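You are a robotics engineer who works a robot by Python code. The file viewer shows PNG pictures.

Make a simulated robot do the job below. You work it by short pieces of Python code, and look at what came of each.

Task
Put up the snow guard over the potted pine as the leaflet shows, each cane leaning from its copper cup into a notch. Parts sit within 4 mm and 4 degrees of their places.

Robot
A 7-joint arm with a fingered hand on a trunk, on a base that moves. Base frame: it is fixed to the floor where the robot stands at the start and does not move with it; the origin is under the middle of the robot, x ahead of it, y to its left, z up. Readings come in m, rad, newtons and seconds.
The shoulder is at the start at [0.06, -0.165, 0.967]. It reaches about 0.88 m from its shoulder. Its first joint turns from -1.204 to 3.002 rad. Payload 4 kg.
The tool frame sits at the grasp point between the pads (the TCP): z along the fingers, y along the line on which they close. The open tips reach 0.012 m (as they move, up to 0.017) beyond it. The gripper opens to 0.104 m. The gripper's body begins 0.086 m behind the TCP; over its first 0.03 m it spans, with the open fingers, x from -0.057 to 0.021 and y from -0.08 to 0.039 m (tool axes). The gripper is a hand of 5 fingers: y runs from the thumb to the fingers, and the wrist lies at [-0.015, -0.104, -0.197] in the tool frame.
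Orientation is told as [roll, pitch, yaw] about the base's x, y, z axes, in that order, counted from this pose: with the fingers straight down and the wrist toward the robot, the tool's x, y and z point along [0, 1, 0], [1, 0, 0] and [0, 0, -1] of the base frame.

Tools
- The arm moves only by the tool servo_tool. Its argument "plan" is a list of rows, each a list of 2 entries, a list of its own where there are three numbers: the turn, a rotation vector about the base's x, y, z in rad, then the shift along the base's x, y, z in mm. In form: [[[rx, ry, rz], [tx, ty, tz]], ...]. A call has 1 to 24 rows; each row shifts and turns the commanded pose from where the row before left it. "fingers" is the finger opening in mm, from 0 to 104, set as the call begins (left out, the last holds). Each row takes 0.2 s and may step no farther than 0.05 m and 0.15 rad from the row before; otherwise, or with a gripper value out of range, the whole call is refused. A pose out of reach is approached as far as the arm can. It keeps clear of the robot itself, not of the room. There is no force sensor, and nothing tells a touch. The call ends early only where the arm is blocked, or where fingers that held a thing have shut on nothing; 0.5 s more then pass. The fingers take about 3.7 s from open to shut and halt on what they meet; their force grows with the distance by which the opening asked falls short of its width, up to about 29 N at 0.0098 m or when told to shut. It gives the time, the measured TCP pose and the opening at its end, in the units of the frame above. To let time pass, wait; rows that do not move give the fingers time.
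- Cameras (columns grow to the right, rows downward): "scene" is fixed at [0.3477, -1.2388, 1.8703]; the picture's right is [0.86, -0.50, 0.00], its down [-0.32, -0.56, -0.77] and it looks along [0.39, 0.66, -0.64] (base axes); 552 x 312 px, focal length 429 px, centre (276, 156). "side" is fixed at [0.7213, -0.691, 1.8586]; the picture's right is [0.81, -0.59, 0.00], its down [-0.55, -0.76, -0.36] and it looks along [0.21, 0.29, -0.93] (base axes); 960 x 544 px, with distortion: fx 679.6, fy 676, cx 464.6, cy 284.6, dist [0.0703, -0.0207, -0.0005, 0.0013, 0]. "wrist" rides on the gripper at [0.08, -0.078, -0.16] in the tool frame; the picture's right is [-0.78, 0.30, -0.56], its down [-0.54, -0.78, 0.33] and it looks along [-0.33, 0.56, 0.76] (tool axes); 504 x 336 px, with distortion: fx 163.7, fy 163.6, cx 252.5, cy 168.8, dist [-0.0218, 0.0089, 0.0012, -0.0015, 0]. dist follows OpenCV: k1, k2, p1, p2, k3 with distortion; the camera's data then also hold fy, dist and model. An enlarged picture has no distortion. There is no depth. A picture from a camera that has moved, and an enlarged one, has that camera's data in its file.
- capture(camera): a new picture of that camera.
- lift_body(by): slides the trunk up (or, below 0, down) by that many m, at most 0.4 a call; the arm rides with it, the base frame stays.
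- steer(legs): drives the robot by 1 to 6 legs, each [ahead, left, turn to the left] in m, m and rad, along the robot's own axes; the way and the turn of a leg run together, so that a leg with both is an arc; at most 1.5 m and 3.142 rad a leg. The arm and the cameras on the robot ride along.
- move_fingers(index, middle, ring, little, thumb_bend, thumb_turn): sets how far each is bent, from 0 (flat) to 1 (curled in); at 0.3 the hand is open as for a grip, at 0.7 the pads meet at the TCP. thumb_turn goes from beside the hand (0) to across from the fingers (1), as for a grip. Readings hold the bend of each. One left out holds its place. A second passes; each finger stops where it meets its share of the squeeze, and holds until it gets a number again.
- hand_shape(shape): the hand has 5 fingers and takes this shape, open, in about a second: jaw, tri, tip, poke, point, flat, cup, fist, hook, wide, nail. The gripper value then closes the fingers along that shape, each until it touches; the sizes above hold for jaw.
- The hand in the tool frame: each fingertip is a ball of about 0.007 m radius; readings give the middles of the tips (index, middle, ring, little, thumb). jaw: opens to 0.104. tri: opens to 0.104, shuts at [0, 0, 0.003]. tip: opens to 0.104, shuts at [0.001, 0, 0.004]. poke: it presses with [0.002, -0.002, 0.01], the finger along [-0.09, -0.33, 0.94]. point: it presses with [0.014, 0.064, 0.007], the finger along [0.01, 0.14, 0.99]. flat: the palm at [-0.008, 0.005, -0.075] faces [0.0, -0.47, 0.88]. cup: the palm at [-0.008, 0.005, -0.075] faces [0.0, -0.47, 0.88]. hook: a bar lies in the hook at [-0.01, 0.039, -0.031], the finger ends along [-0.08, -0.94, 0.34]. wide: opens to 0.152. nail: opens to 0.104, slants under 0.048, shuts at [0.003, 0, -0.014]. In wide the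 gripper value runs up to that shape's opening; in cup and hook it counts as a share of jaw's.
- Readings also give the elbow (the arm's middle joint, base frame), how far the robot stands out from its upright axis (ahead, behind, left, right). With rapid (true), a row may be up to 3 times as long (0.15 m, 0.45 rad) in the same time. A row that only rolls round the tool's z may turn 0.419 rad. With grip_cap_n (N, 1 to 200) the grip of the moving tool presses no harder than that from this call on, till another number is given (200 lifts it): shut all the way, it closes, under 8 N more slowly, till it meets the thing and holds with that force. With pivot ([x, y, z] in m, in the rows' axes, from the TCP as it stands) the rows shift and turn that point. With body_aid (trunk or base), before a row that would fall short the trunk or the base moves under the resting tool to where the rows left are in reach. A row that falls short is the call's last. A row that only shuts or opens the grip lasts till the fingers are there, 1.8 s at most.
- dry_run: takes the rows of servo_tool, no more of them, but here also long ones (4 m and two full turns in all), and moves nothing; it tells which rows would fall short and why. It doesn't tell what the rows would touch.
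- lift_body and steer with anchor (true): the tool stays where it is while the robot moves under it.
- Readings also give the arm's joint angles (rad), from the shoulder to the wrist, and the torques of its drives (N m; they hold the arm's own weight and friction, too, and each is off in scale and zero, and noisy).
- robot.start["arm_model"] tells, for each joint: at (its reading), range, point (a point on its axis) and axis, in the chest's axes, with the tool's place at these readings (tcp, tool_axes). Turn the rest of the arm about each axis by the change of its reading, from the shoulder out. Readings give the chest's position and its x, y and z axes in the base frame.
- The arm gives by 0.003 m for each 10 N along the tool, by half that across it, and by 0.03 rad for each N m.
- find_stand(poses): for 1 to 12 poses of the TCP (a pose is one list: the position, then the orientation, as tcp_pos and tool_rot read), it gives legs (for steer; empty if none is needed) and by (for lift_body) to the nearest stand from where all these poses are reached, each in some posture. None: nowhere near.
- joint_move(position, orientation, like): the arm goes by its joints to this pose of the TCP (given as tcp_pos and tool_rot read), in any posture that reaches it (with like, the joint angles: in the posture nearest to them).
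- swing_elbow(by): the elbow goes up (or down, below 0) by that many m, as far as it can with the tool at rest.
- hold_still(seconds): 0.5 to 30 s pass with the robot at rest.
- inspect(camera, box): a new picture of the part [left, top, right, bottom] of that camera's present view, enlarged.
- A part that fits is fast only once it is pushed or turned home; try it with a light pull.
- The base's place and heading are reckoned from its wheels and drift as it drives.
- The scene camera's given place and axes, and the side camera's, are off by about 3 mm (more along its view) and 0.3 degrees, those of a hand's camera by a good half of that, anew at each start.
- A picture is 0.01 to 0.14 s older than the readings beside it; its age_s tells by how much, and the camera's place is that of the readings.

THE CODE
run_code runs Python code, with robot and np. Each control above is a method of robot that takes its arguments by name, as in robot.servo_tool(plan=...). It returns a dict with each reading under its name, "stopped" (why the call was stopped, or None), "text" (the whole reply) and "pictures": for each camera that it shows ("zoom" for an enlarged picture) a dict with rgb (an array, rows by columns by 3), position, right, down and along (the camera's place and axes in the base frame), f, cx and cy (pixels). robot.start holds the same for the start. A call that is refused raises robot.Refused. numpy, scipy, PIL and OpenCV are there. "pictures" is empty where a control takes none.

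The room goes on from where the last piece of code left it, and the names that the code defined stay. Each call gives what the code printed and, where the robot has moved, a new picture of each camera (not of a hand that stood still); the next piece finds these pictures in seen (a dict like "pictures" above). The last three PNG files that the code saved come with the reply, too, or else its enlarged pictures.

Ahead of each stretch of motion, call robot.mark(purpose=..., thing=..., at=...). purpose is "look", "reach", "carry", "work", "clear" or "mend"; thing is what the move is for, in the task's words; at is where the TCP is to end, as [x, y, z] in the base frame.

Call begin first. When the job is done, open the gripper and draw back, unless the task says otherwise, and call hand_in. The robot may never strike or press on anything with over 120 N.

Request:
begin()

```text
The code runs in /workdir/runs/start0.
time: 0.0
tcp_pos: [0.4506, -0.4351, 1.2029]
tool_rot: [0.002, 0.003, -0.001]
grip_width: 0.1039
shape: jaw
bend: [0.3, 0.3, 0.3, 0.3, 0.3, 0.97]
fingertips: [[0.0061, 0.0576, 0.0024], [-0.0111, 0.0591, 0.0039], [-0.0282, 0.0592, 0.0], [-0.0431, 0.0576, -0.0197], [-0.0001, -0.0591, 0.0018]]
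joint angles: [-0.106, 2.285, 0.611, 1.059, 2.135, -1.592, -0.045]
joint torques: [8.05, 12.4, 5.01, -2.69, 0.09, 0.81, -0.13]
elbow: [0.0961, -0.4142, 1.1967]
trunk travel left (down, up): [-0.462, 0.448]
robot x, y, heading: [-0.0003, 0.0015, 0.0]
stands out: [0.527, 0.24, 0.24, 0.503]
chest position: [0.0023, -0.0053, 0.9666]
chest axes: [[1.0, 0.0, -0.0014], [0.0, 1.0, 0.0037], [0.0014, -0.0037, 1.0]]
at 0 s; pictures: scene, wrist, side
```

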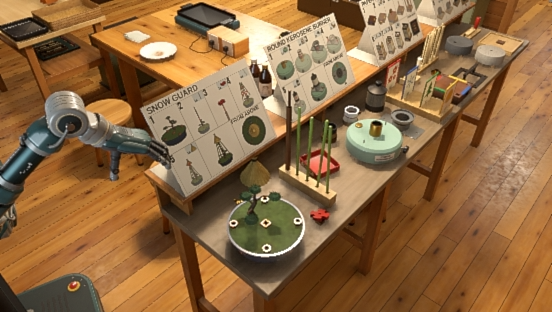

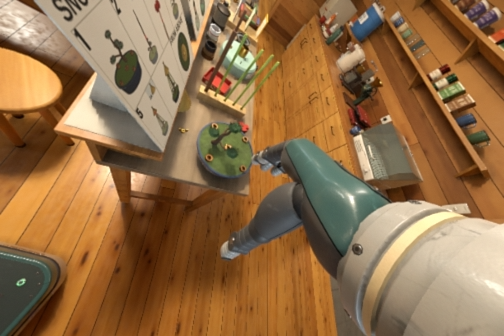

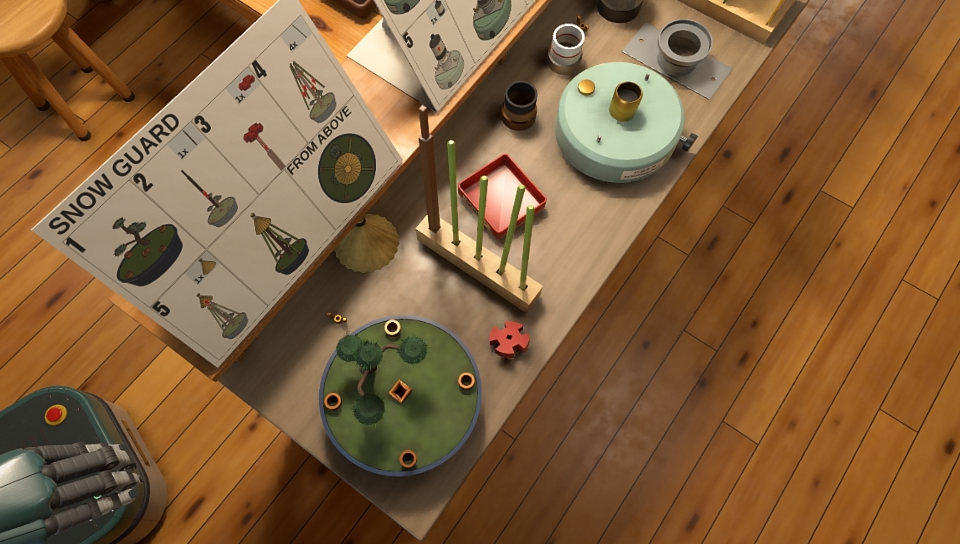

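```python
from PIL import Image
import json
def save(p,name):
    Image.fromarray(p['rgb'] if isinstance(p,dict) else p).save(name)
r=robot.inspect(camera='side',box=[20,0,420,380]); print(r['text']); save(r['pictures']['zoom'],'a.png')
print({k:v for k,v in r['pictures']['zoom'].items() if k!='rgb'})
r=robot.inspect(camera='scene',box=[130,55,290,205]); save(r['pictures']['zoom'],'b.png')
print(robot.start.keys()); print(robot.start['arm_model'])
for k,p in robot.start['pictures'].items(): print(k,{a:b for a,b in p.items() if a!='rgb'})
```

```text
1.44 times; it has an f, cx and cy of its own
{'position': array([ 0.7213, -0.691 ,  1.8586]), 'right': array([ 0.8098, -0.5868,  0.    ]), 'down': array([-0.5482, -0.7565, -0.3566]), 'along': array([ 0.2093,  0.2888, -0.9342]), 'f': 976.9, 'cx': 719.0, 'cy': 406.2, 'age_s': 0.112}
dict_keys(['stopped', 'text', 'time', 'tcp_pos', 'tool_rot', 'grip_width', 'shape', 'bend', 'fingertips', 'joint angles', 'joint torques', 'elbow', 'trunk travel left (down, up)', 'robot x, y, heading', 'stands out', 'chest position', 'chest axes', 'pictures', 'arm_model'])
{'at': [-0.10647, 2.28394, 0.61017, 1.05959, 2.13419, -1.59174, -0.04485], 'range': [[-1.15192, 2.96706], [-0.40143, 2.56563], [-2.56563, 2.56563], [0.03491, 2.51327], [-2.86234, 2.86234], [-2.00713, 2.00713], [-3.00197, 3.00197]], 'point': [[0.0587, -0.0914, 0.0003], [0.0587, -0.1614, 0.0006], [0.0657, -0.2383, 0.0672], [0.0992, -0.4102, 0.2296], [0.1723, -0.4312, 0.3011], [0.3429, -0.4401, 0.4359], [0.3761, -0.4404, 0.392]], 'axis': [[0.0, -1.0, 0.0037], [-0.9945, 0.0004, 0.1049], [0.0686, -0.7538, 0.6535], [-0.5047, 0.5387, 0.6745], [0.7841, -0.0408, 0.6193], [-0.0358, -0.9991, -0.0205], [0.6031, -0.0052, -0.7976]], 'slides': [False, False, False, False, False, False, False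], 'tcp': [0.4477, -0.4264, 0.2387], 'tool_axes': [[0.0, 1.0, -0.0065], [1.0, 0.0, 0.0016], [0.0016, -0.0065, -1.0]]}
scene {'position': array([ 0.3477, -1.2388,  1.8703]), 'right': array([ 0.8638, -0.5039,  0.    ]), 'down': array([-0.3243, -0.556 , -0.7653]), 'along': array([ 0.3856,  0.6611, -0.6436]), 'f': 428.6, 'cx': 276.0, 'cy': 156.0, 'age_s': 0.09}
wrist {'position': array([ 0.3722, -0.3554,  1.3616]), 'right': array([ 0.297, -0.777,  0.555]), 'down': array([-0.7772, -0.5344, -0.3323]), 'along': array([ 0.5548, -0.3326, -0.7626]), 'f': 163.7, 'cx': 252.5, 'cy': 168.8, 'fy': 163.6, 'dist': array([-0.0218,  0.0089,  0.0012, -0.0015,  0.    ]), 'model': 'radial', 'age_s': 0.034}
side {'position': array([ 0.7213, -0.691 ,  1.8586]), 'right': array([ 0.8098, -0.5868,  0.    ]), 'down': array([-0.5482, -0.7565, -0.3566]), 'along': array([ 0.2093,  0.2888, -0.9342]), 'f': 679.6, 'cx': 464.6, 'cy': 284.6, 'fy': 676.0, 'dist': array([ 0.0703, -0.0207, -0.0005,  0.0013,  0.    ]), 'model': 'radial', 'age_s': 0.112}
at 0 s; pictures: a.png, b.png
```

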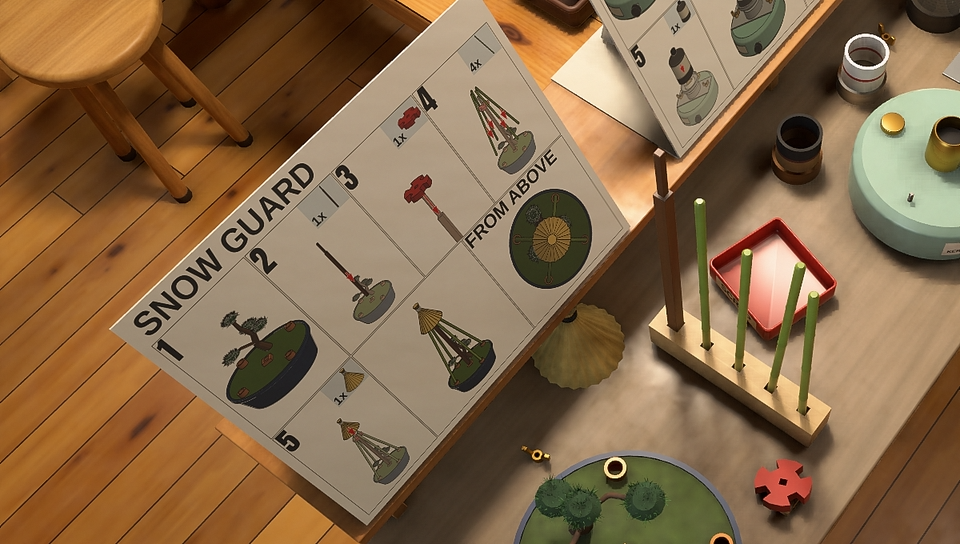

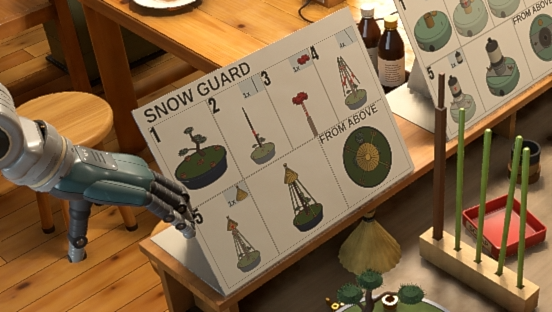

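```python
def zoom(cam,box,name=None):
    p=robot.inspect(camera=cam,box=[int(b) for b in box])['pictures']['zoom']
    if name: save(p,name)
    return p
zoom('side',[140,100,300,240],'a.png')
zoom('side',[220,20,380,150],'b.png')
zoom('side',[170,200,330,350],'c.png')
```

```text
at 0 s; pictures: a.png, b.png, c.png
```

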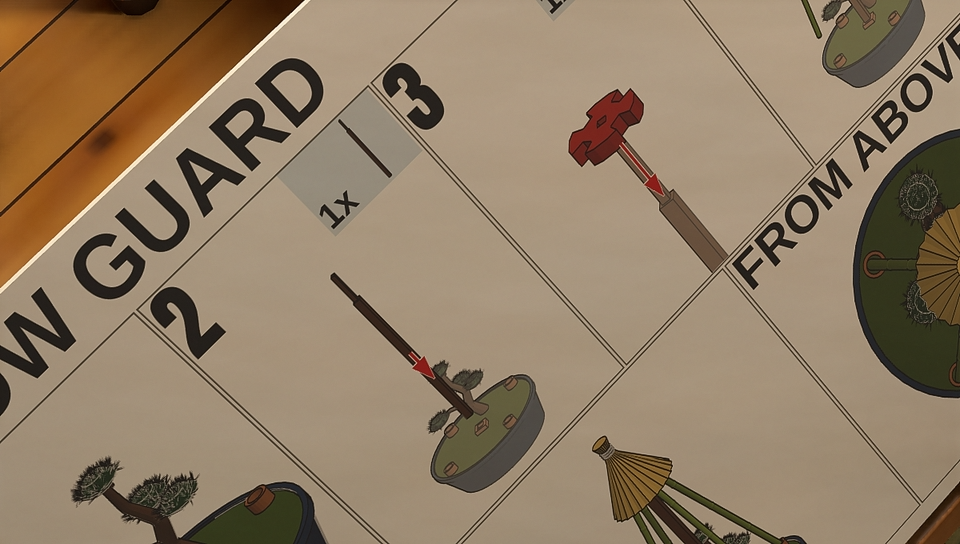

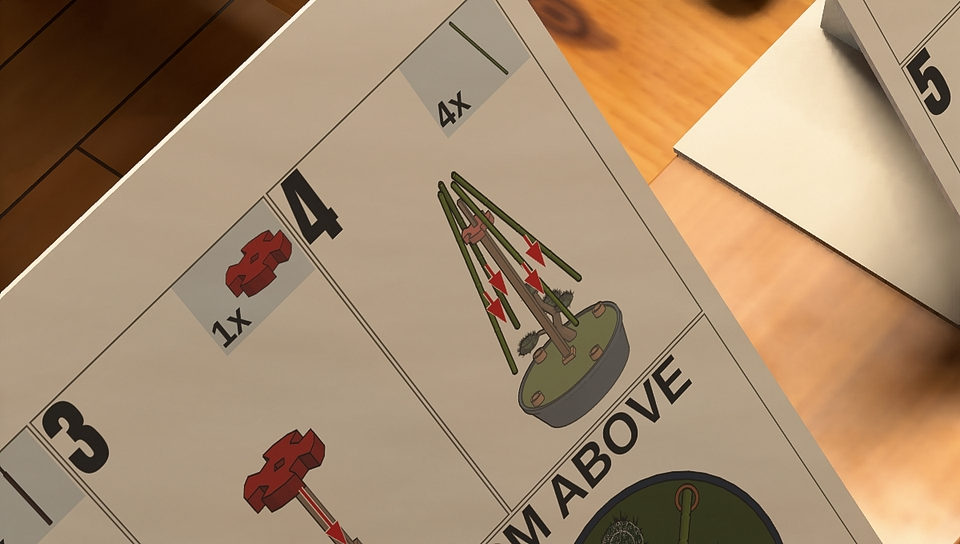

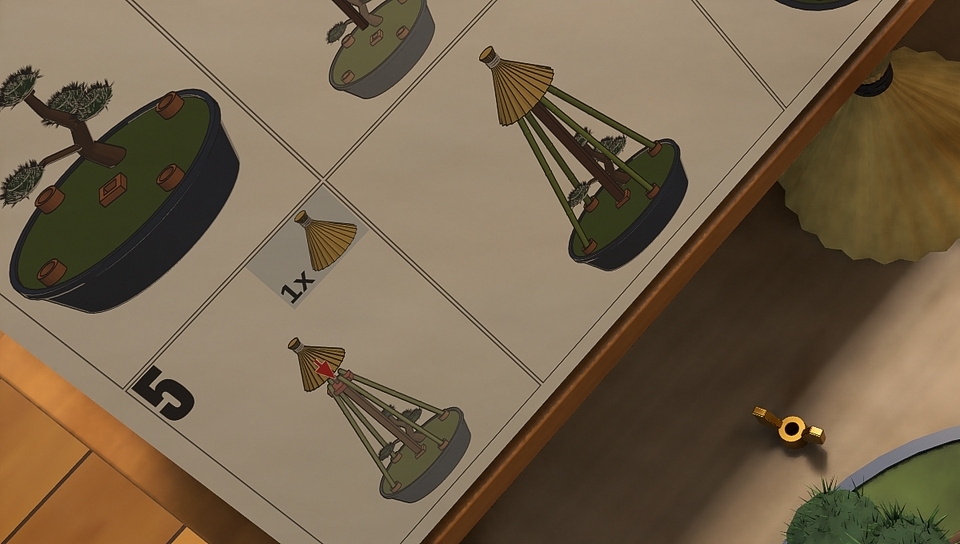

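```python
zoom('side',[270,120,430,210],'a.png')
zoom('side',[300,300,540,480],'b.png')
zoom('side',[380,90,580,320],'c.png')
```

```text
at 0 s; pictures: a.png, b.png, c.png
```

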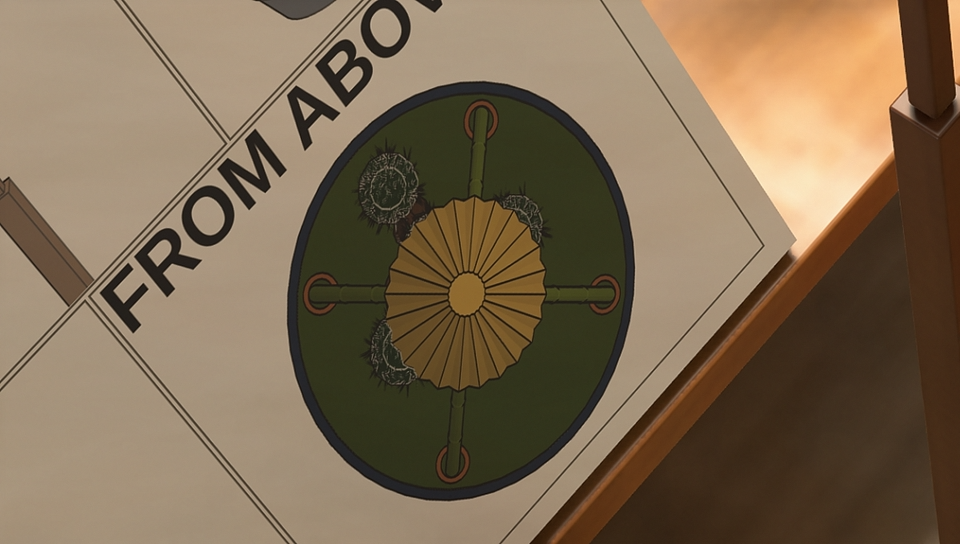

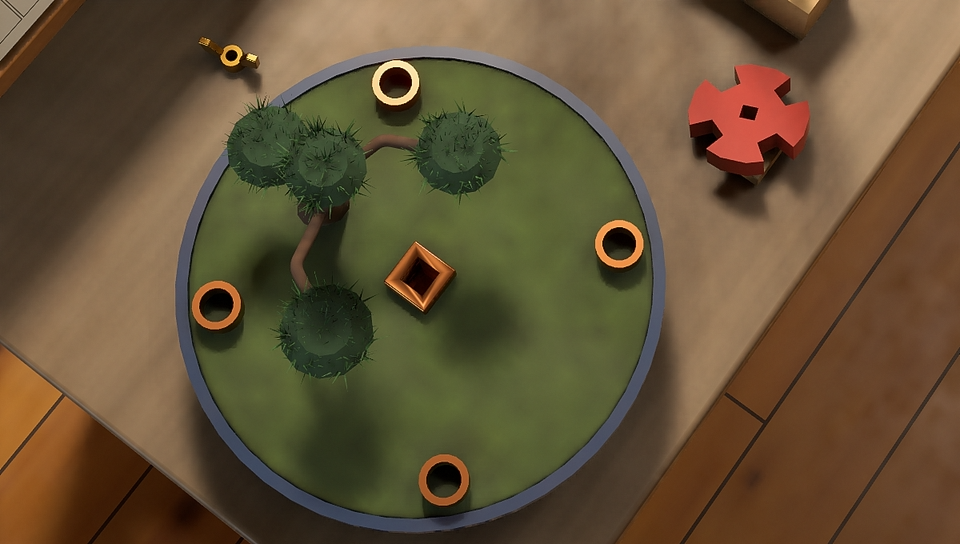

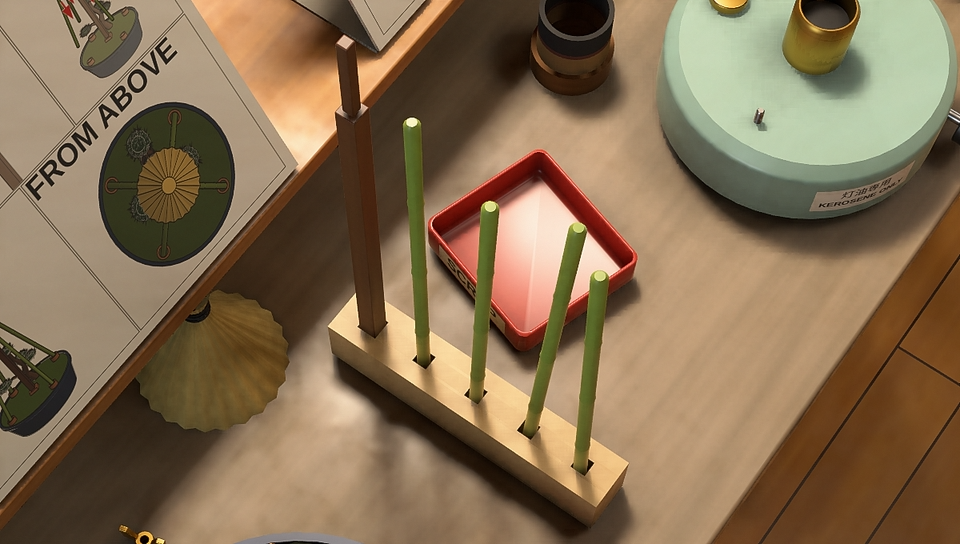

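```python
Z={}
Z['sc_pot']=zoom('scene',[215,180,345,268],'a.png')
Z['sc_rack']=zoom('scene',[250,85,370,215],'b.png')
Z['sc_cap']=zoom('scene',[215,145,305,200],'c.png')
for k,p in Z.items(): print(k,p['rgb'].shape,p['f'],p['cx'],p['cy'])
```

```text
sc_pot (312, 552, 3) 1519.6 261.8 -85.1
sc_rack (312, 552, 3) 1028.7 194.4 170.4
sc_cap (312, 552, 3) 2431.4 366.8 62.4
at 0 s; pictures: a.png, b.png, c.png
```

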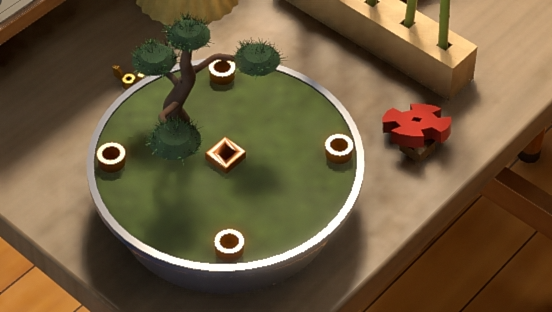

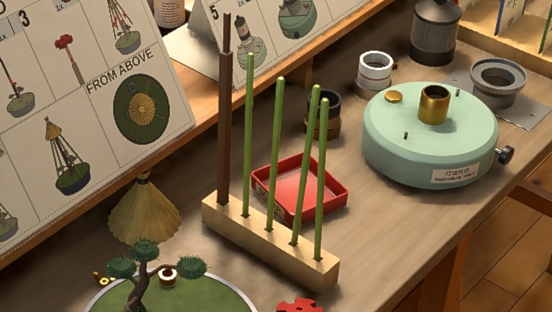

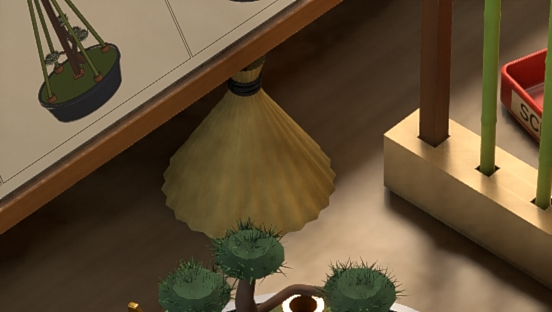

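```python
import cv2
from scipy.spatial.transform import Rotation as Rot
def ray(p,u,v):
    if 'dist' in p and p.get('dist') is not None:
        K=np.array([[p['f'],0,p['cx']],[0,p.get('fy',p['f']),p['cy']],[0,0,1]])
        x,y=cv2.undistortPointsIter(np.array([[[u,v]]],float),K,np.array(p['dist'],float),None,None,(cv2.TERM_CRITERIA_COUNT,50,1e-9))[0,0]
    else:
        x=(u-p['cx'])/p['f']; y=(v-p['cy'])/p.get('fy',p['f'])
    d=np.array(p['right'])*x+np.array(p['down'])*y+np.array(p['along'])
    return np.array(p['position'],float),d/np.linalg.norm(d)
def tri(*obs):
    A=np.zeros((3,3));b=np.zeros(3);R=[ray(*o) for o in obs]
    for o,d in R:
        M=np.eye(3)-np.outer(d,d);A+=M;b+=M@o
    X=np.linalg.solve(A,b)
    res=[np.linalg.norm(np.cross(X-o,d)) for o,d in R]
    return X,np.array(res)
def onz(p,u,v,z):
    o,d=ray(p,u,v);return o+d*(z-o[2])/d[2]
def proj(p,X):
    X=np.atleast_2d(X)-p['position']
    c=np.stack([X@p['right'],X@p['down'],X@p['along']],1)
    x=c[:,0]/c[:,2];y=c[:,1]/c[:,2]
    if p.get('dist') is not None:
        k1,k2,p1,p2,k3=p['dist'];r2=x*x+y*y;s=1+k1*r2+k2*r2**2+k3*r2**3
        x,y=x*s+2*p1*x*y+p2*(r2+2*x*x),y*s+p1*(r2+2*y*y)+2*p2*x*y
    return np.stack([p['cx']+p['f']*x,p['cy']+p.get('fy',p['f'])*y],1)
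np.set_printoptions(precision=4,suppress=True,linewidth=150)
Z['si_pot']=zoom('side',[300,300,540,480])
Z['si_rack']=zoom('side',[380,90,580,320])
a,b=Z['si_pot'],Z['sc_pot']
for n,ua,ub in [('cupL',(217,305),(110.5,153.5)),('cupT',(396,84),(221.5,68)),('cupR',(619,244),(339,145)),('cupB',(444,480),(229,241)),('sock',(421,276),(225.5,152)),('crown',(749,112),(417,119)),('f1',(458,150),(258,57)),('f2',(326,330),(175,138)),('f3',(325,163),(187,32)),('f4',(265,145),(154,56))]:
    print(n,*tri((a,*ua),(b,*ub)))
a,b=Z['si_rack'],Z['sc_rack']
for n,ua,ub in [('poletop',(345,42),(227,14)),('polesh',(352,112),(226,52)),('polebot',(373,328),(223,203)),('c1t',(412,123),(250.5,54)),('c1b',(424,360),(245.5,215)),('c2t',(490,207),(281,78)),('c2b',(477,396),(269.5,229)),('c3t',(577,228),(316.5,87)),('c3b',(529,431),(293.5,244)),('c4t',(599,276),(325,100)),('c4b',(582,467),(318,259)),('rackA',(329,328),(201.5,201)),('rackB',(598,509),(326,275)),('rackC',(628,464),(339,259)),('rackBlow',(590,524),(324,294)),('capneck',(199,312),(143,178))]:
    print(n,*tri((a,*ua),(b,*ub)))
```

```text
cupL [ 0.678  -0.4163  0.8614] [0.0025 0.0025]
cupT [ 0.8118 -0.3737  0.8606] [0.0022 0.0022]
cupR [ 0.855  -0.5071  0.8608] [0.0021 0.0021]
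cupB [ 0.7209 -0.5503  0.8617] [0.0024 0.0024]
sock [ 0.7668 -0.4621  0.8576] [0.0024 0.0024]
crown [ 0.9593 -0.4813  0.8122] [0.0018 0.0018]
f1 [ 0.8109 -0.4411  0.9345] [0.0015 0.0015]
f2 [ 0.7149 -0.4699  0.9129] [0.0022 0.0022]
f3 [ 0.7548 -0.4218  0.9756] [0.0027 0.0027]
f4 [ 0.74   -0.3816  0.9198] [0.0014 0.0014]
poletop [ 0.9706 -0.2579  1.1609] [0.0013 0.0013]
polesh [ 0.9674 -0.2633  1.1059] [0.0015 0.0015]
polebot [ 0.9672 -0.2646  0.8359] [0.0013 0.0013]
c1t [ 0.9877 -0.2917  1.1123] [0.0014 0.0014]
c1b [ 0.981  -0.3064  0.8382] [0.0016 0.0016]
c2t [ 0.991  -0.3584  1.1129] [0.0012 0.0012]
c2b [ 0.9945 -0.3504  0.8392] [0.0016 0.0016]
c3t [ 1.0217 -0.3941  1.1098] [0.0013 0.0013]
c3b [ 1.0088 -0.3914  0.8362] [0.0014 0.0014]
c4t [ 1.0131 -0.4239  1.1113] [0.0012 0.0012]
c4b [ 1.0223 -0.4333  0.8353] [0.0016 0.0016]
rackA [ 0.9411 -0.2468  0.8379] [0.0021 0.0021]
rackB [ 1.0133 -0.4638  0.8346] [0.0008 0.0008]
rackC [ 1.0477 -0.4499  0.8369] [0.0024 0.0024]
rackBlow [ 1.0151 -0.4605  0.792 ] [0.0003 0.0003]
capneck [ 0.8662 -0.2054  0.8847] [0.003 0.003]
at 0 s; pictures: 013_zoom.png, 014_zoom.png
```

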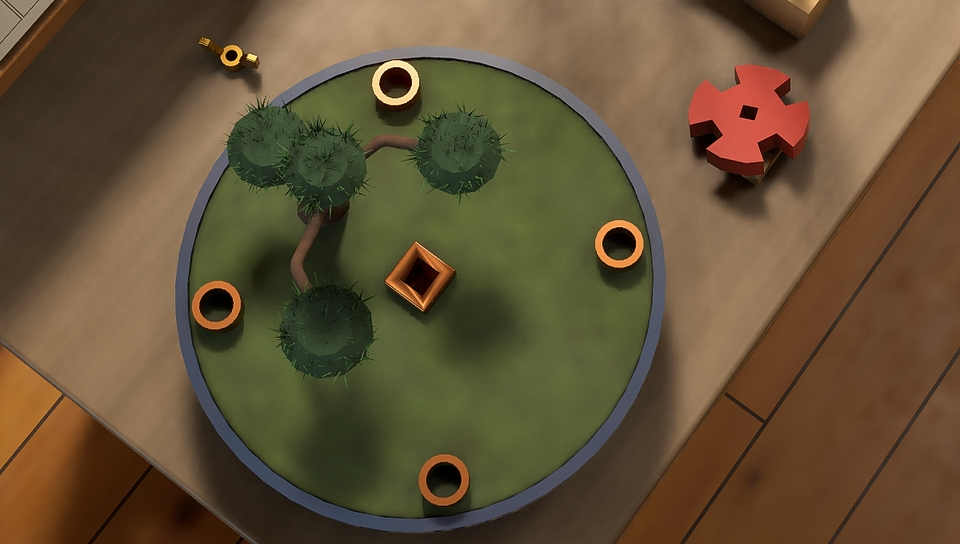

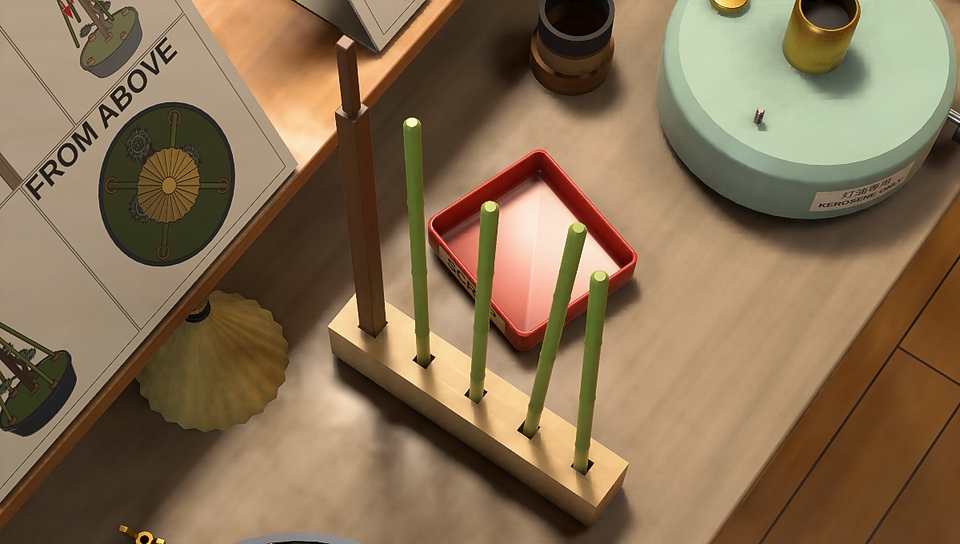

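```python
def zc(cam,X,name=None,k=6,up=1):
    base=robot.start['pictures'][cam] if cam!='wrist' else robot.capture(camera='wrist')['pictures']['wrist']
    H,W=base['rgb'].shape[:2]
    u,v=proj(base,np.array(X))[0]
    w,h=W/k/2,H/k/2
    u=min(max(u,w),W-w);v=min(max(v,h),H-h)
    p=zoom(cam,[round(u-w),round(v-h),round(u+w),round(v+h)])
    if up!=1: p=upscale(p,up)
    if name: save(p,name)
    return p
def upscale(p,s):
    q=dict(p);q['rgb']=cv2.resize(p['rgb'],None,fx=s,fy=s,interpolation=cv2.INTER_CUBIC)
    q['f']=p['f']*s;q['cx']=(p['cx']+.5)*s-.5;q['cy']=(p['cy']+.5)*s-.5
    if 'fy' in p:q['fy']=p['fy']*s
    return q
Z['si_sock']=zc('side',[0.767,-0.462,0.858],'a.png',k=14)
Z['si_crown']=zc('side',[0.9593,-0.4813,0.8122],'b.png',k=10)
Z['si_ptop']=zc('side',[0.969,-0.26,1.13],'c.png',k=10)
for k in ['si_sock','si_crown','si_ptop']:print(Z[k]['f'],Z[k]['cx'],Z[k]['cy'])
```

```text
9454.3 1391.0 -1206.4
6810.1 45.8 -255.7
6759.3 892.5 1864.9
at 0 s; pictures: a.png, b.png, c.png
```

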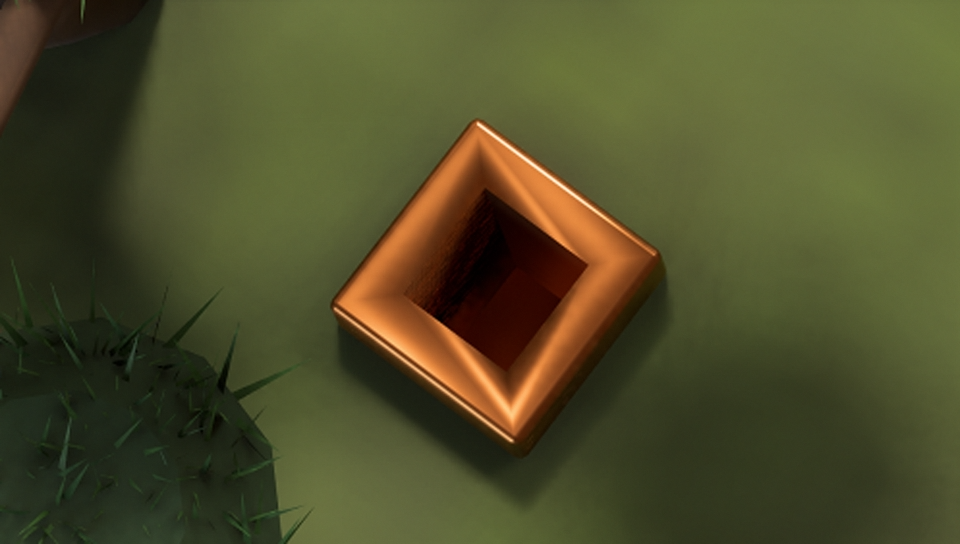

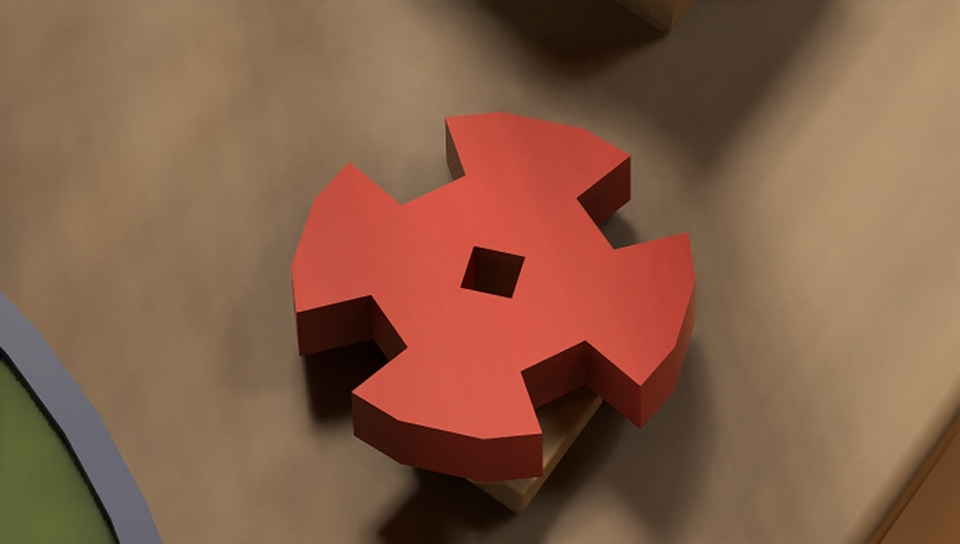

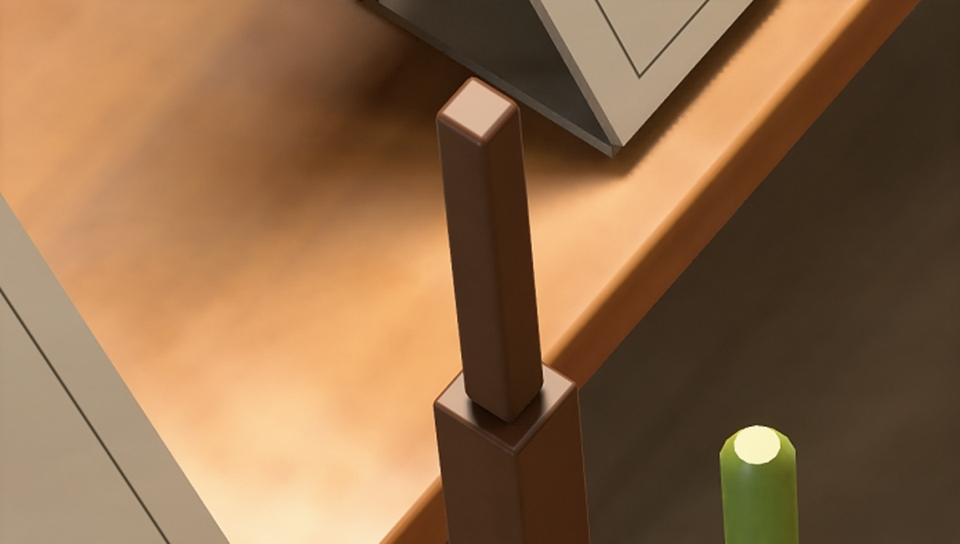

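```python
def poly(p,pts,z):
    P=np.array([onz(p,*q,z) for q in pts])
    E=np.roll(P,-1,0)-P
    print(' centre',P.mean(0),'edges mm',np.round(np.linalg.norm(E,axis=1)*1000,1),'ang',np.round(np.degrees(np.arctan2(E[:,1],E[:,0])),1))
    return P
print('sock outer');poly(Z['si_sock'],[(476,118),(663,254),(517,446),(330,306)],0.8576)
print('sock inner');poly(Z['si_sock'],[(485,188),(588,264),(507,373),(405,296)],0.853)
print('crown hole');poly(Z['si_crown'],[(474,246),(525,256),(512,298),(461,287)],0.8122)
print('crown notch in');P=poly(Z['si_crown'],[(401,203),(466,175),(577,199),(614,249),(585,340),(521,371),(408,347),(371,294)],0.8122)
print(np.linalg.norm((P[::2]+P[1::2])/2-P.mean(0),axis=1))
print('crown notch out');P=poly(Z['si_crown'],[(350,163),(446,118),(630,156),(688,233),(641,386),(542,433),(352,392),(297,312)],0.8122)
print(np.linalg.norm(P-P.mean(0),axis=1))
print('pole top');poly(Z['si_ptop'],[(473,75),(521,104),(484,147),(436,116)],1.1609)
print('pole sh');poly(Z['si_ptop'],[(497,332),(579,385),(515,454),(433,403)],1.1059)
Z['sc_crown']=zc('scene',[0.9593,-0.4813,0.8122],'a.png',k=10,up=2)
Z['sc_sock']=zc('scene',[0.767,-0.462,0.858],'b.png',k=10,up=2)
Z['si_pbot']=zc('side',[0.975,-0.29,0.836],'c.png',k=8)
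```

```text
sock outer
 centre [ 0.7683 -0.4632  0.8576] edges mm [25.3 25.5 25.4 25.3] ang [ -71.7 -161.9  107.8   17.9]
sock inner
 centre [ 0.7685 -0.4621  0.853 ] edges mm [14.1 14.4 14.  14.3] ang [ -72.  -161.1  107.5   19.2]
crown hole
 centre [ 0.9607 -0.4825  0.8122] edges mm [8.3 7.3 8.3 7.2] ang [ -47.5 -143.8  131.4   36. ]
crown notch in
 centre [ 0.9606 -0.4825  0.8122] edges mm [11.5 18.2 10.1 15.9 11.5 18.3 10.5 16. ] ang [ -11.9  -48.7  -91.7 -144.5  170.4  131.6   87.3   35.6]
[0.0166 0.0184 0.0166 0.0185]
crown notch out
 centre [ 0.9605 -0.4827  0.8122] edges mm [17.3 30.1 15.7 26.6 17.7 30.7 15.7 26.4] ang [ -10.   -48.2  -91.3 -144.1  169.9  131.5   87.1   34.5]
[0.0292 0.027  0.0298 0.032  0.0296 0.0272 0.0301 0.0321]
pole top
 centre [ 0.9716 -0.259   1.1609] edges mm [7.3 7.6 7.5 7.4] ang [ -71.2 -161.1  107.1   17.7]
pole sh
 centre [ 0.9694 -0.263   1.1059] edges mm [13.5 13.2 13.3 13.5] ang [ -72.6 -163.8  108.6   17.3]
at 0 s; pictures: a.png, b.png, c.png
```

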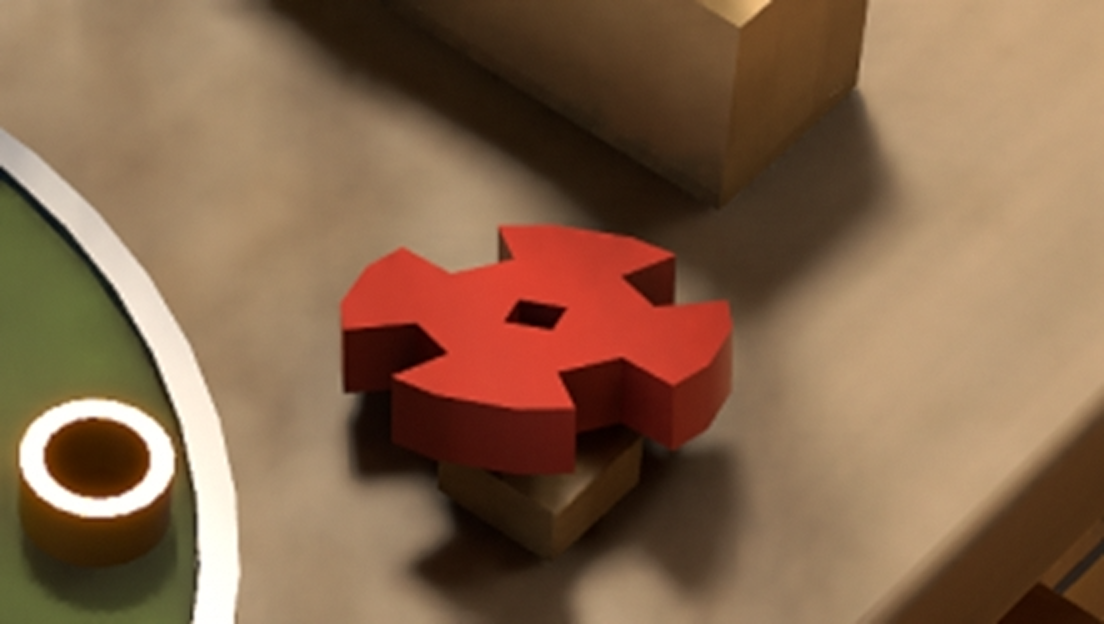

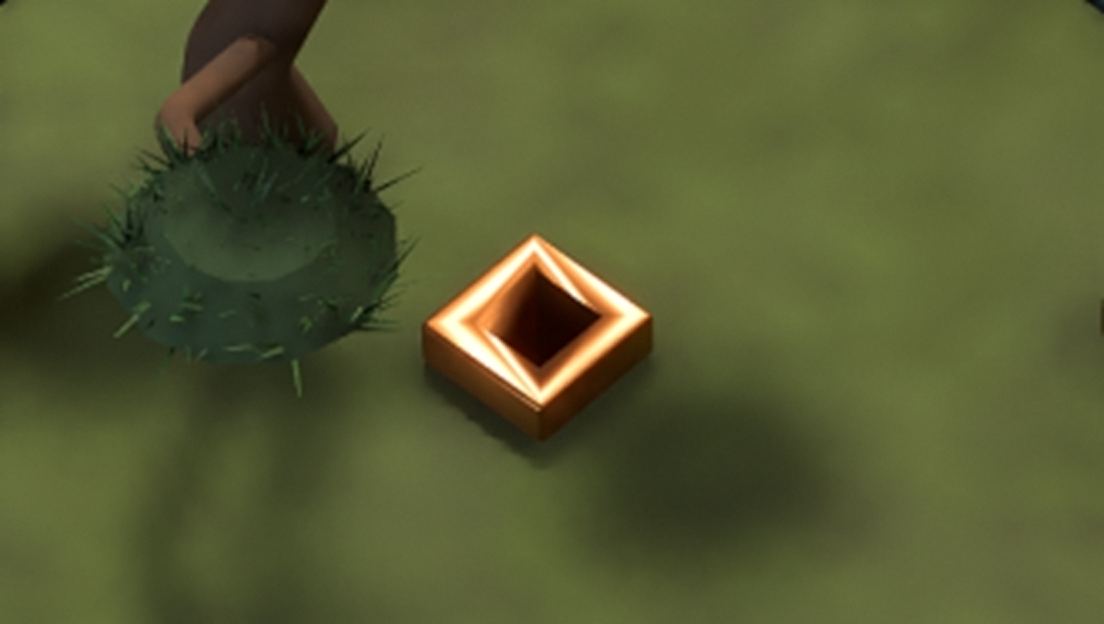

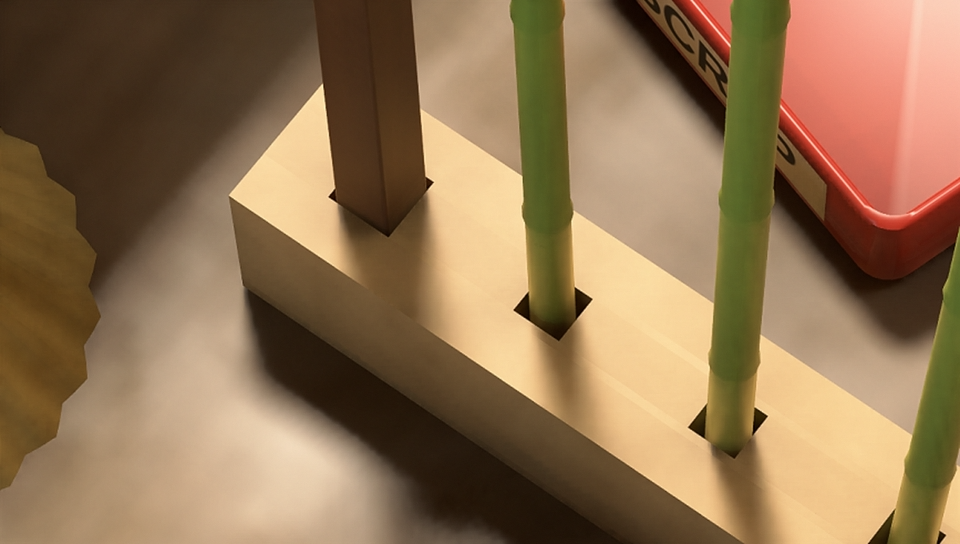

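```python
si=[(401,203),(466,175),(577,199),(614,249),(585,340),(521,371),(408,347),(371,294),(350,163),(446,118),(630,156),(688,233),(641,386),(542,433),(352,392),(297,312),(474,246),(525,256),(512,298),(461,287)]
sc=[(450,273),(515,259),(622,276),(657,307),(623,357),(558,372),(447,353),(413,323),(403,247),(499,226),(675,257),(727,301),(673,386),(575,407),(392,376),(343,329),(519,299),(568,307),(553,329),(504,321)]
CP=np.array([tri((Z['si_crown'],*a),(Z['sc_crown'],*b))[0] for a,b in zip(si,sc)])
print(CP)
c=CP.mean(0);U,S,Vt=np.linalg.svd(CP-c);n=Vt[2]*np.sign(Vt[2,2]);print(c,n,S,np.degrees(np.arccos(n[2])))
print(np.linalg.norm(CP-c,axis=1))
for a,b in [((641,429),(672,449)),((543,476),(575,472)),((354,435),(392,440)),((300,355),(344,392)),((519,513),(551,556)),((523,497),(555,513))]:
    X,r=tri((Z['si_crown'],*a),(Z['sc_crown'],*b));print(X,r,(X-c)@n)
print(np.linalg.norm(CP[16:]-np.roll(CP[16:],1,0),axis=1))
zoom('wrist',[180,90,280,190],'a.png')
zoom('wrist',[160,10,300,130],'b.png')
```

```text
[[ 0.9553 -0.4623  0.8063]
 [ 0.9669 -0.4646  0.8056]
 [ 0.9781 -0.479   0.8088]
 [ 0.9772 -0.4898  0.812 ]
 [ 0.9628 -0.5     0.8176]
 [ 0.9512 -0.4983  0.8188]
 [ 0.9395 -0.4841  0.8163]
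 [ 0.9408 -0.4727  0.812 ]
 [ 0.9533 -0.4515  0.8036]
 [ 0.9711 -0.4541  0.8016]
 [ 0.9903 -0.4776  0.8055]
 [ 0.9882 -0.4945  0.8118]
 [ 0.9644 -0.5116  0.8209]
 [ 0.9467 -0.509   0.8233]
 [ 0.9275 -0.4853  0.8186]
 [ 0.9295 -0.4684  0.8127]
 [ 0.9595 -0.4759  0.8104]
 [ 0.9649 -0.4822  0.8116]
 [ 0.9583 -0.4871  0.8146]
 [ 0.9531 -0.4806  0.8132]]
[ 0.9589 -0.4814  0.8123] [0.1511 0.3047 0.9404] [0.0763 0.0755 0.0009] 19.885883830653174
[0.0203 0.0198 0.0197 0.0201 0.0197 0.0197 0.0201 0.0201 0.0316 0.0317 0.0323 0.0321 0.0319 0.0321 0.0323 0.0322 0.0059 0.006  0.0061 0.006 ]
[ 0.9626 -0.5154  0.8104] [0.0021 0.0021] -0.01154137022502556
[ 0.945  -0.5127  0.8122] [0.002 0.002] -0.01168022669300094
[ 0.9257 -0.489   0.8077] [0.0021 0.0021] -0.011633337120782702
[ 0.9278 -0.4722  0.8019] [0.002 0.002] -0.011641318526086233
[ 0.9425 -0.5119  0.7924] [0.002 0.002] -0.030492099418206887
[ 0.9423 -0.512   0.8031] [0.002 0.002] -0.020441013085608865
[0.0085 0.0084 0.0088 0.0084]
at 0 s; pictures: a.png, b.png
```

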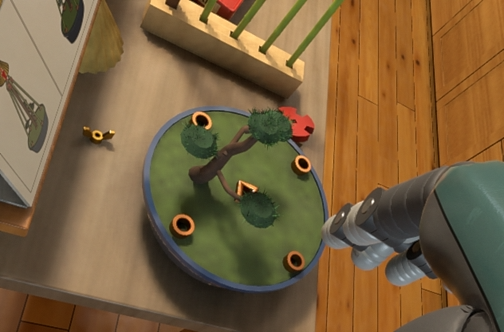

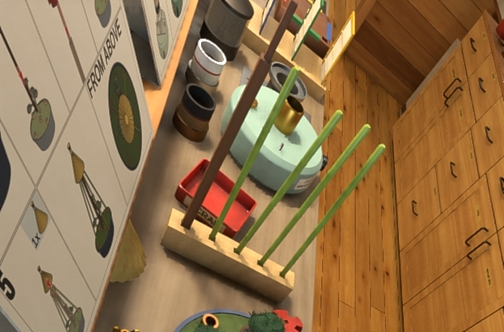

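```python
Z['si_leaf']=zoom('side',[20,0,420,380])
Z['sc_leaf']=upscale(zoom('scene',[130,55,290,205]),2);save(Z['sc_leaf'],'a.png')
Z['sc_tab']=upscale(zoom('scene',[0,130,400,312]),2);save(Z['sc_tab'],'b.png')
Z['sc_all']=upscale(robot.capture(camera='scene')['pictures']['scene'],2);save(Z['sc_all'],'c.png')
```

```text
at 0 s; pictures: a.png, b.png, c.png
```

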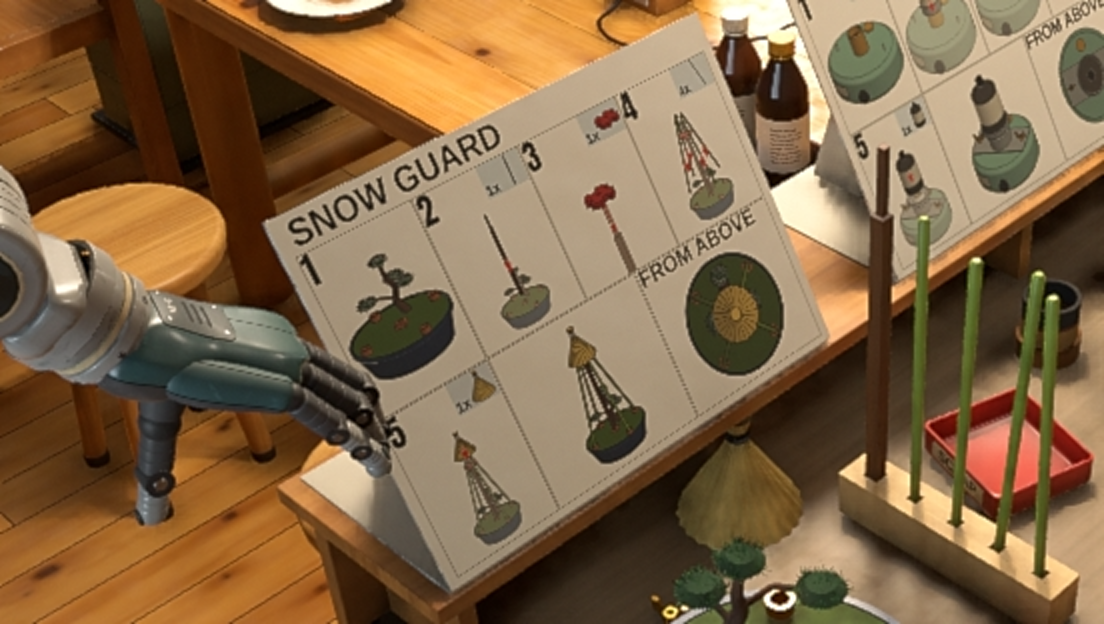

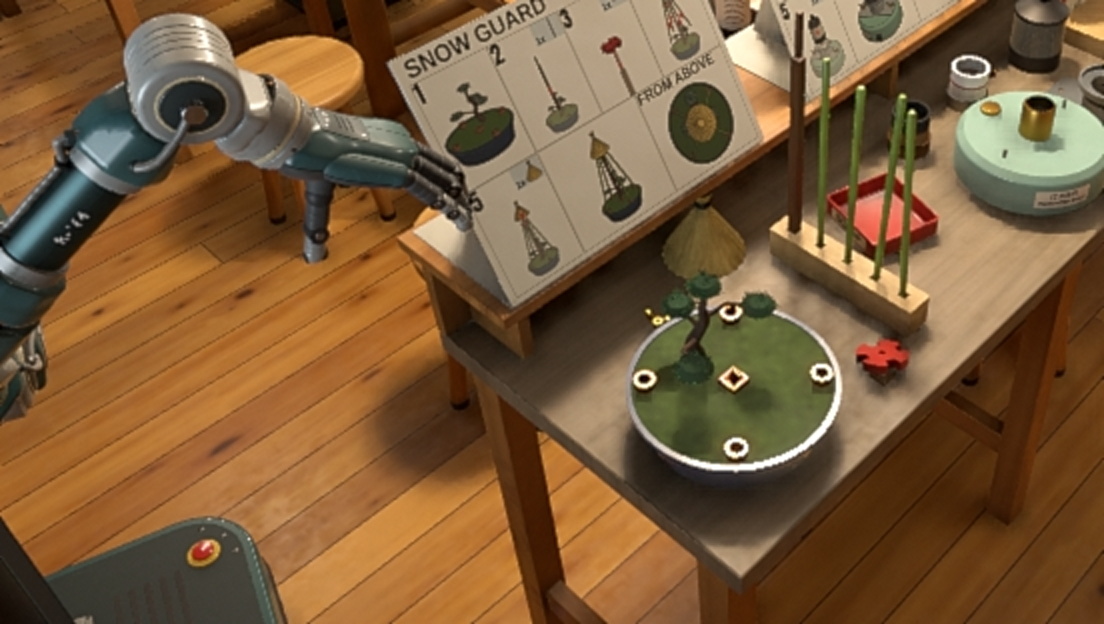

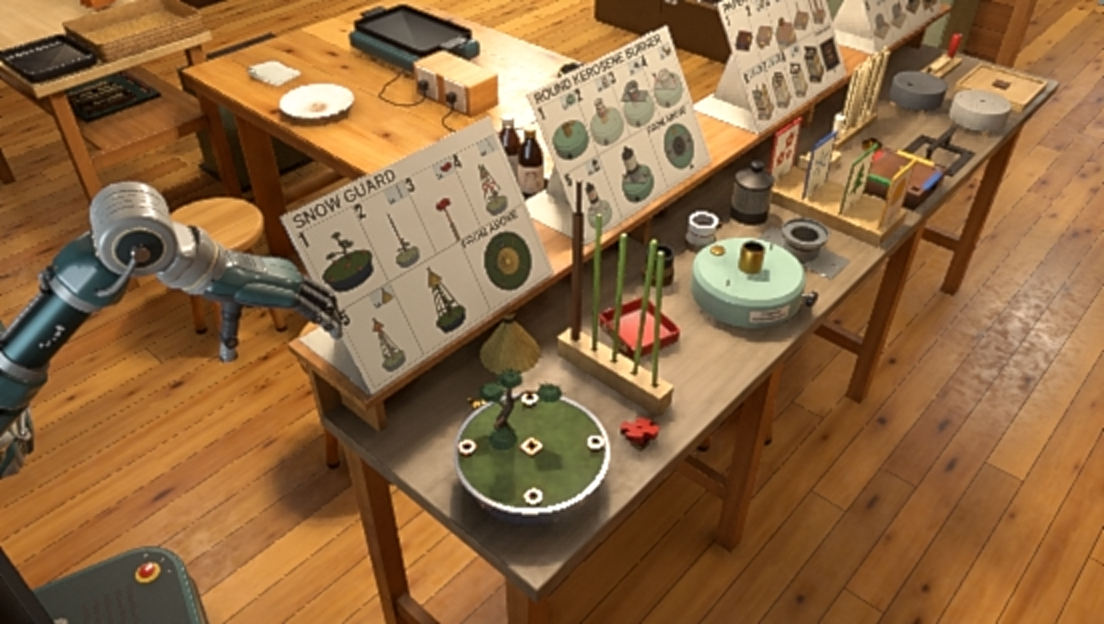

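```python
th=np.radians(18.0)
eu=np.array([np.cos(th),np.sin(th),0]);ev=np.array([-np.sin(th),np.cos(th),0]);ez=np.array([0,0,1.])
O=np.array([0.7668,-0.4621,0])
def T(X): X=np.array(X)-O;return np.array([X@eu,X@ev,X[...,2]]).T
def B(u,v,z): return O+u*eu+v*ev+z*ez
a,b=Z['si_leaf'],Z['sc_leaf']
for n,ua,ub in [('leafTL',(110,328),(264,222)),('leafBL',(367,524),(453,592)),('leafBR',(630,226),(829,340)),('shelfFL',(362,549),(441,617)),('leaf2BL',(680,155),(897,280)),('neck',(568,315),(736,436))]:
    X,r=tri((a,*ua),(b,*ub));print(n,X,T(X),r)
S=robot.start['pictures']['side']
for n,ua,ub in [('tabFL',(419,538),(742,577)),('shelfFL',(216,377),(507,318))]:
    X,r=tri((S,*ua),(Z['sc_tab'],*ub));print(n,X,T(X),r)
print('tab BL',T(onz(Z['sc_tab'],441,335,0.792)))
print('leaf TR',T(onz(Z['sc_leaf'],696,14,1.19)))
for n,X in dict(pole=[0.9672,-0.2646,0.8359],c1=[0.981,-0.3064,.838],c4=[1.0223,-0.4333,0.8353],crown=[0.9589,-0.4814,0.8123],robot=[0,0,0],f1=[ 0.8109,-0.4411,0.9345],f2=[ 0.7149,-0.4699,0.9129],f3=[0.7548,-0.4218,0.9756],f4=[0.74,-0.3816,0.9198]).items():print(n,T(X))
print('burner top',T(tri((Z['si_rack'],828,10),(Z['sc_rack'],435,91))[0]))
Z['si_cap']=zc('side',[0.866,-0.205,0.84],'a.png',k=6)
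Z['sc_cap']=zc('scene',[0.866,-0.205,0.86],'b.png',k=6,up=2)
```

```text
leafTL [ 0.532  -0.1559  1.1833] [-0.1287  0.3637  1.1833] [0.002 0.002]
leafBL [ 0.5776 -0.2984  0.9234] [-0.1293  0.2142  0.9234] [0.0018 0.0018]
leafBR [ 0.976  -0.1685  0.9188] [0.2897 0.2146 0.9188] [0.0018 0.0018]
shelfFL [ 0.5613 -0.3168  0.922 ] [-0.1506  0.2017  0.922 ] [0.002 0.002]
leaf2BL [ 1.0726 -0.1268  0.9227] [0.3945 0.2244 0.9227] [0.0022 0.0022]
neck [ 0.8666 -0.1993  0.8778] [0.1761 0.2191 0.8778] [0.0025 0.0025]
tabFL [ 0.6719 -0.6434  0.7854] [-0.1463 -0.1431  0.7854] [0.0009 0.0009]
shelfFL [ 0.5669 -0.3075  0.9199] [-0.1424  0.2088  0.9199] [0.0033 0.0033]
tab BL [-0.1501  0.3609  0.792 ]
leaf TR [0.2775 0.3513 1.19  ]
pole [0.2516 0.1259 0.8359]
c1 [0.2518 0.0819 0.838 ]
c4 [ 0.2519 -0.0516  0.8353]
crown [ 0.1767 -0.0777  0.8123]
robot [-0.5865  0.6764  0.    ]
f1 [0.0484 0.0063 0.9345]
f2 [-0.0518  0.0086  0.9129]
f3 [0.001  0.042  0.9756]
f4 [-0.0006  0.0848  0.9198]
burner top [ 0.6064 -0.0105  0.9185]
at 0 s; pictures: a.png, b.png
```

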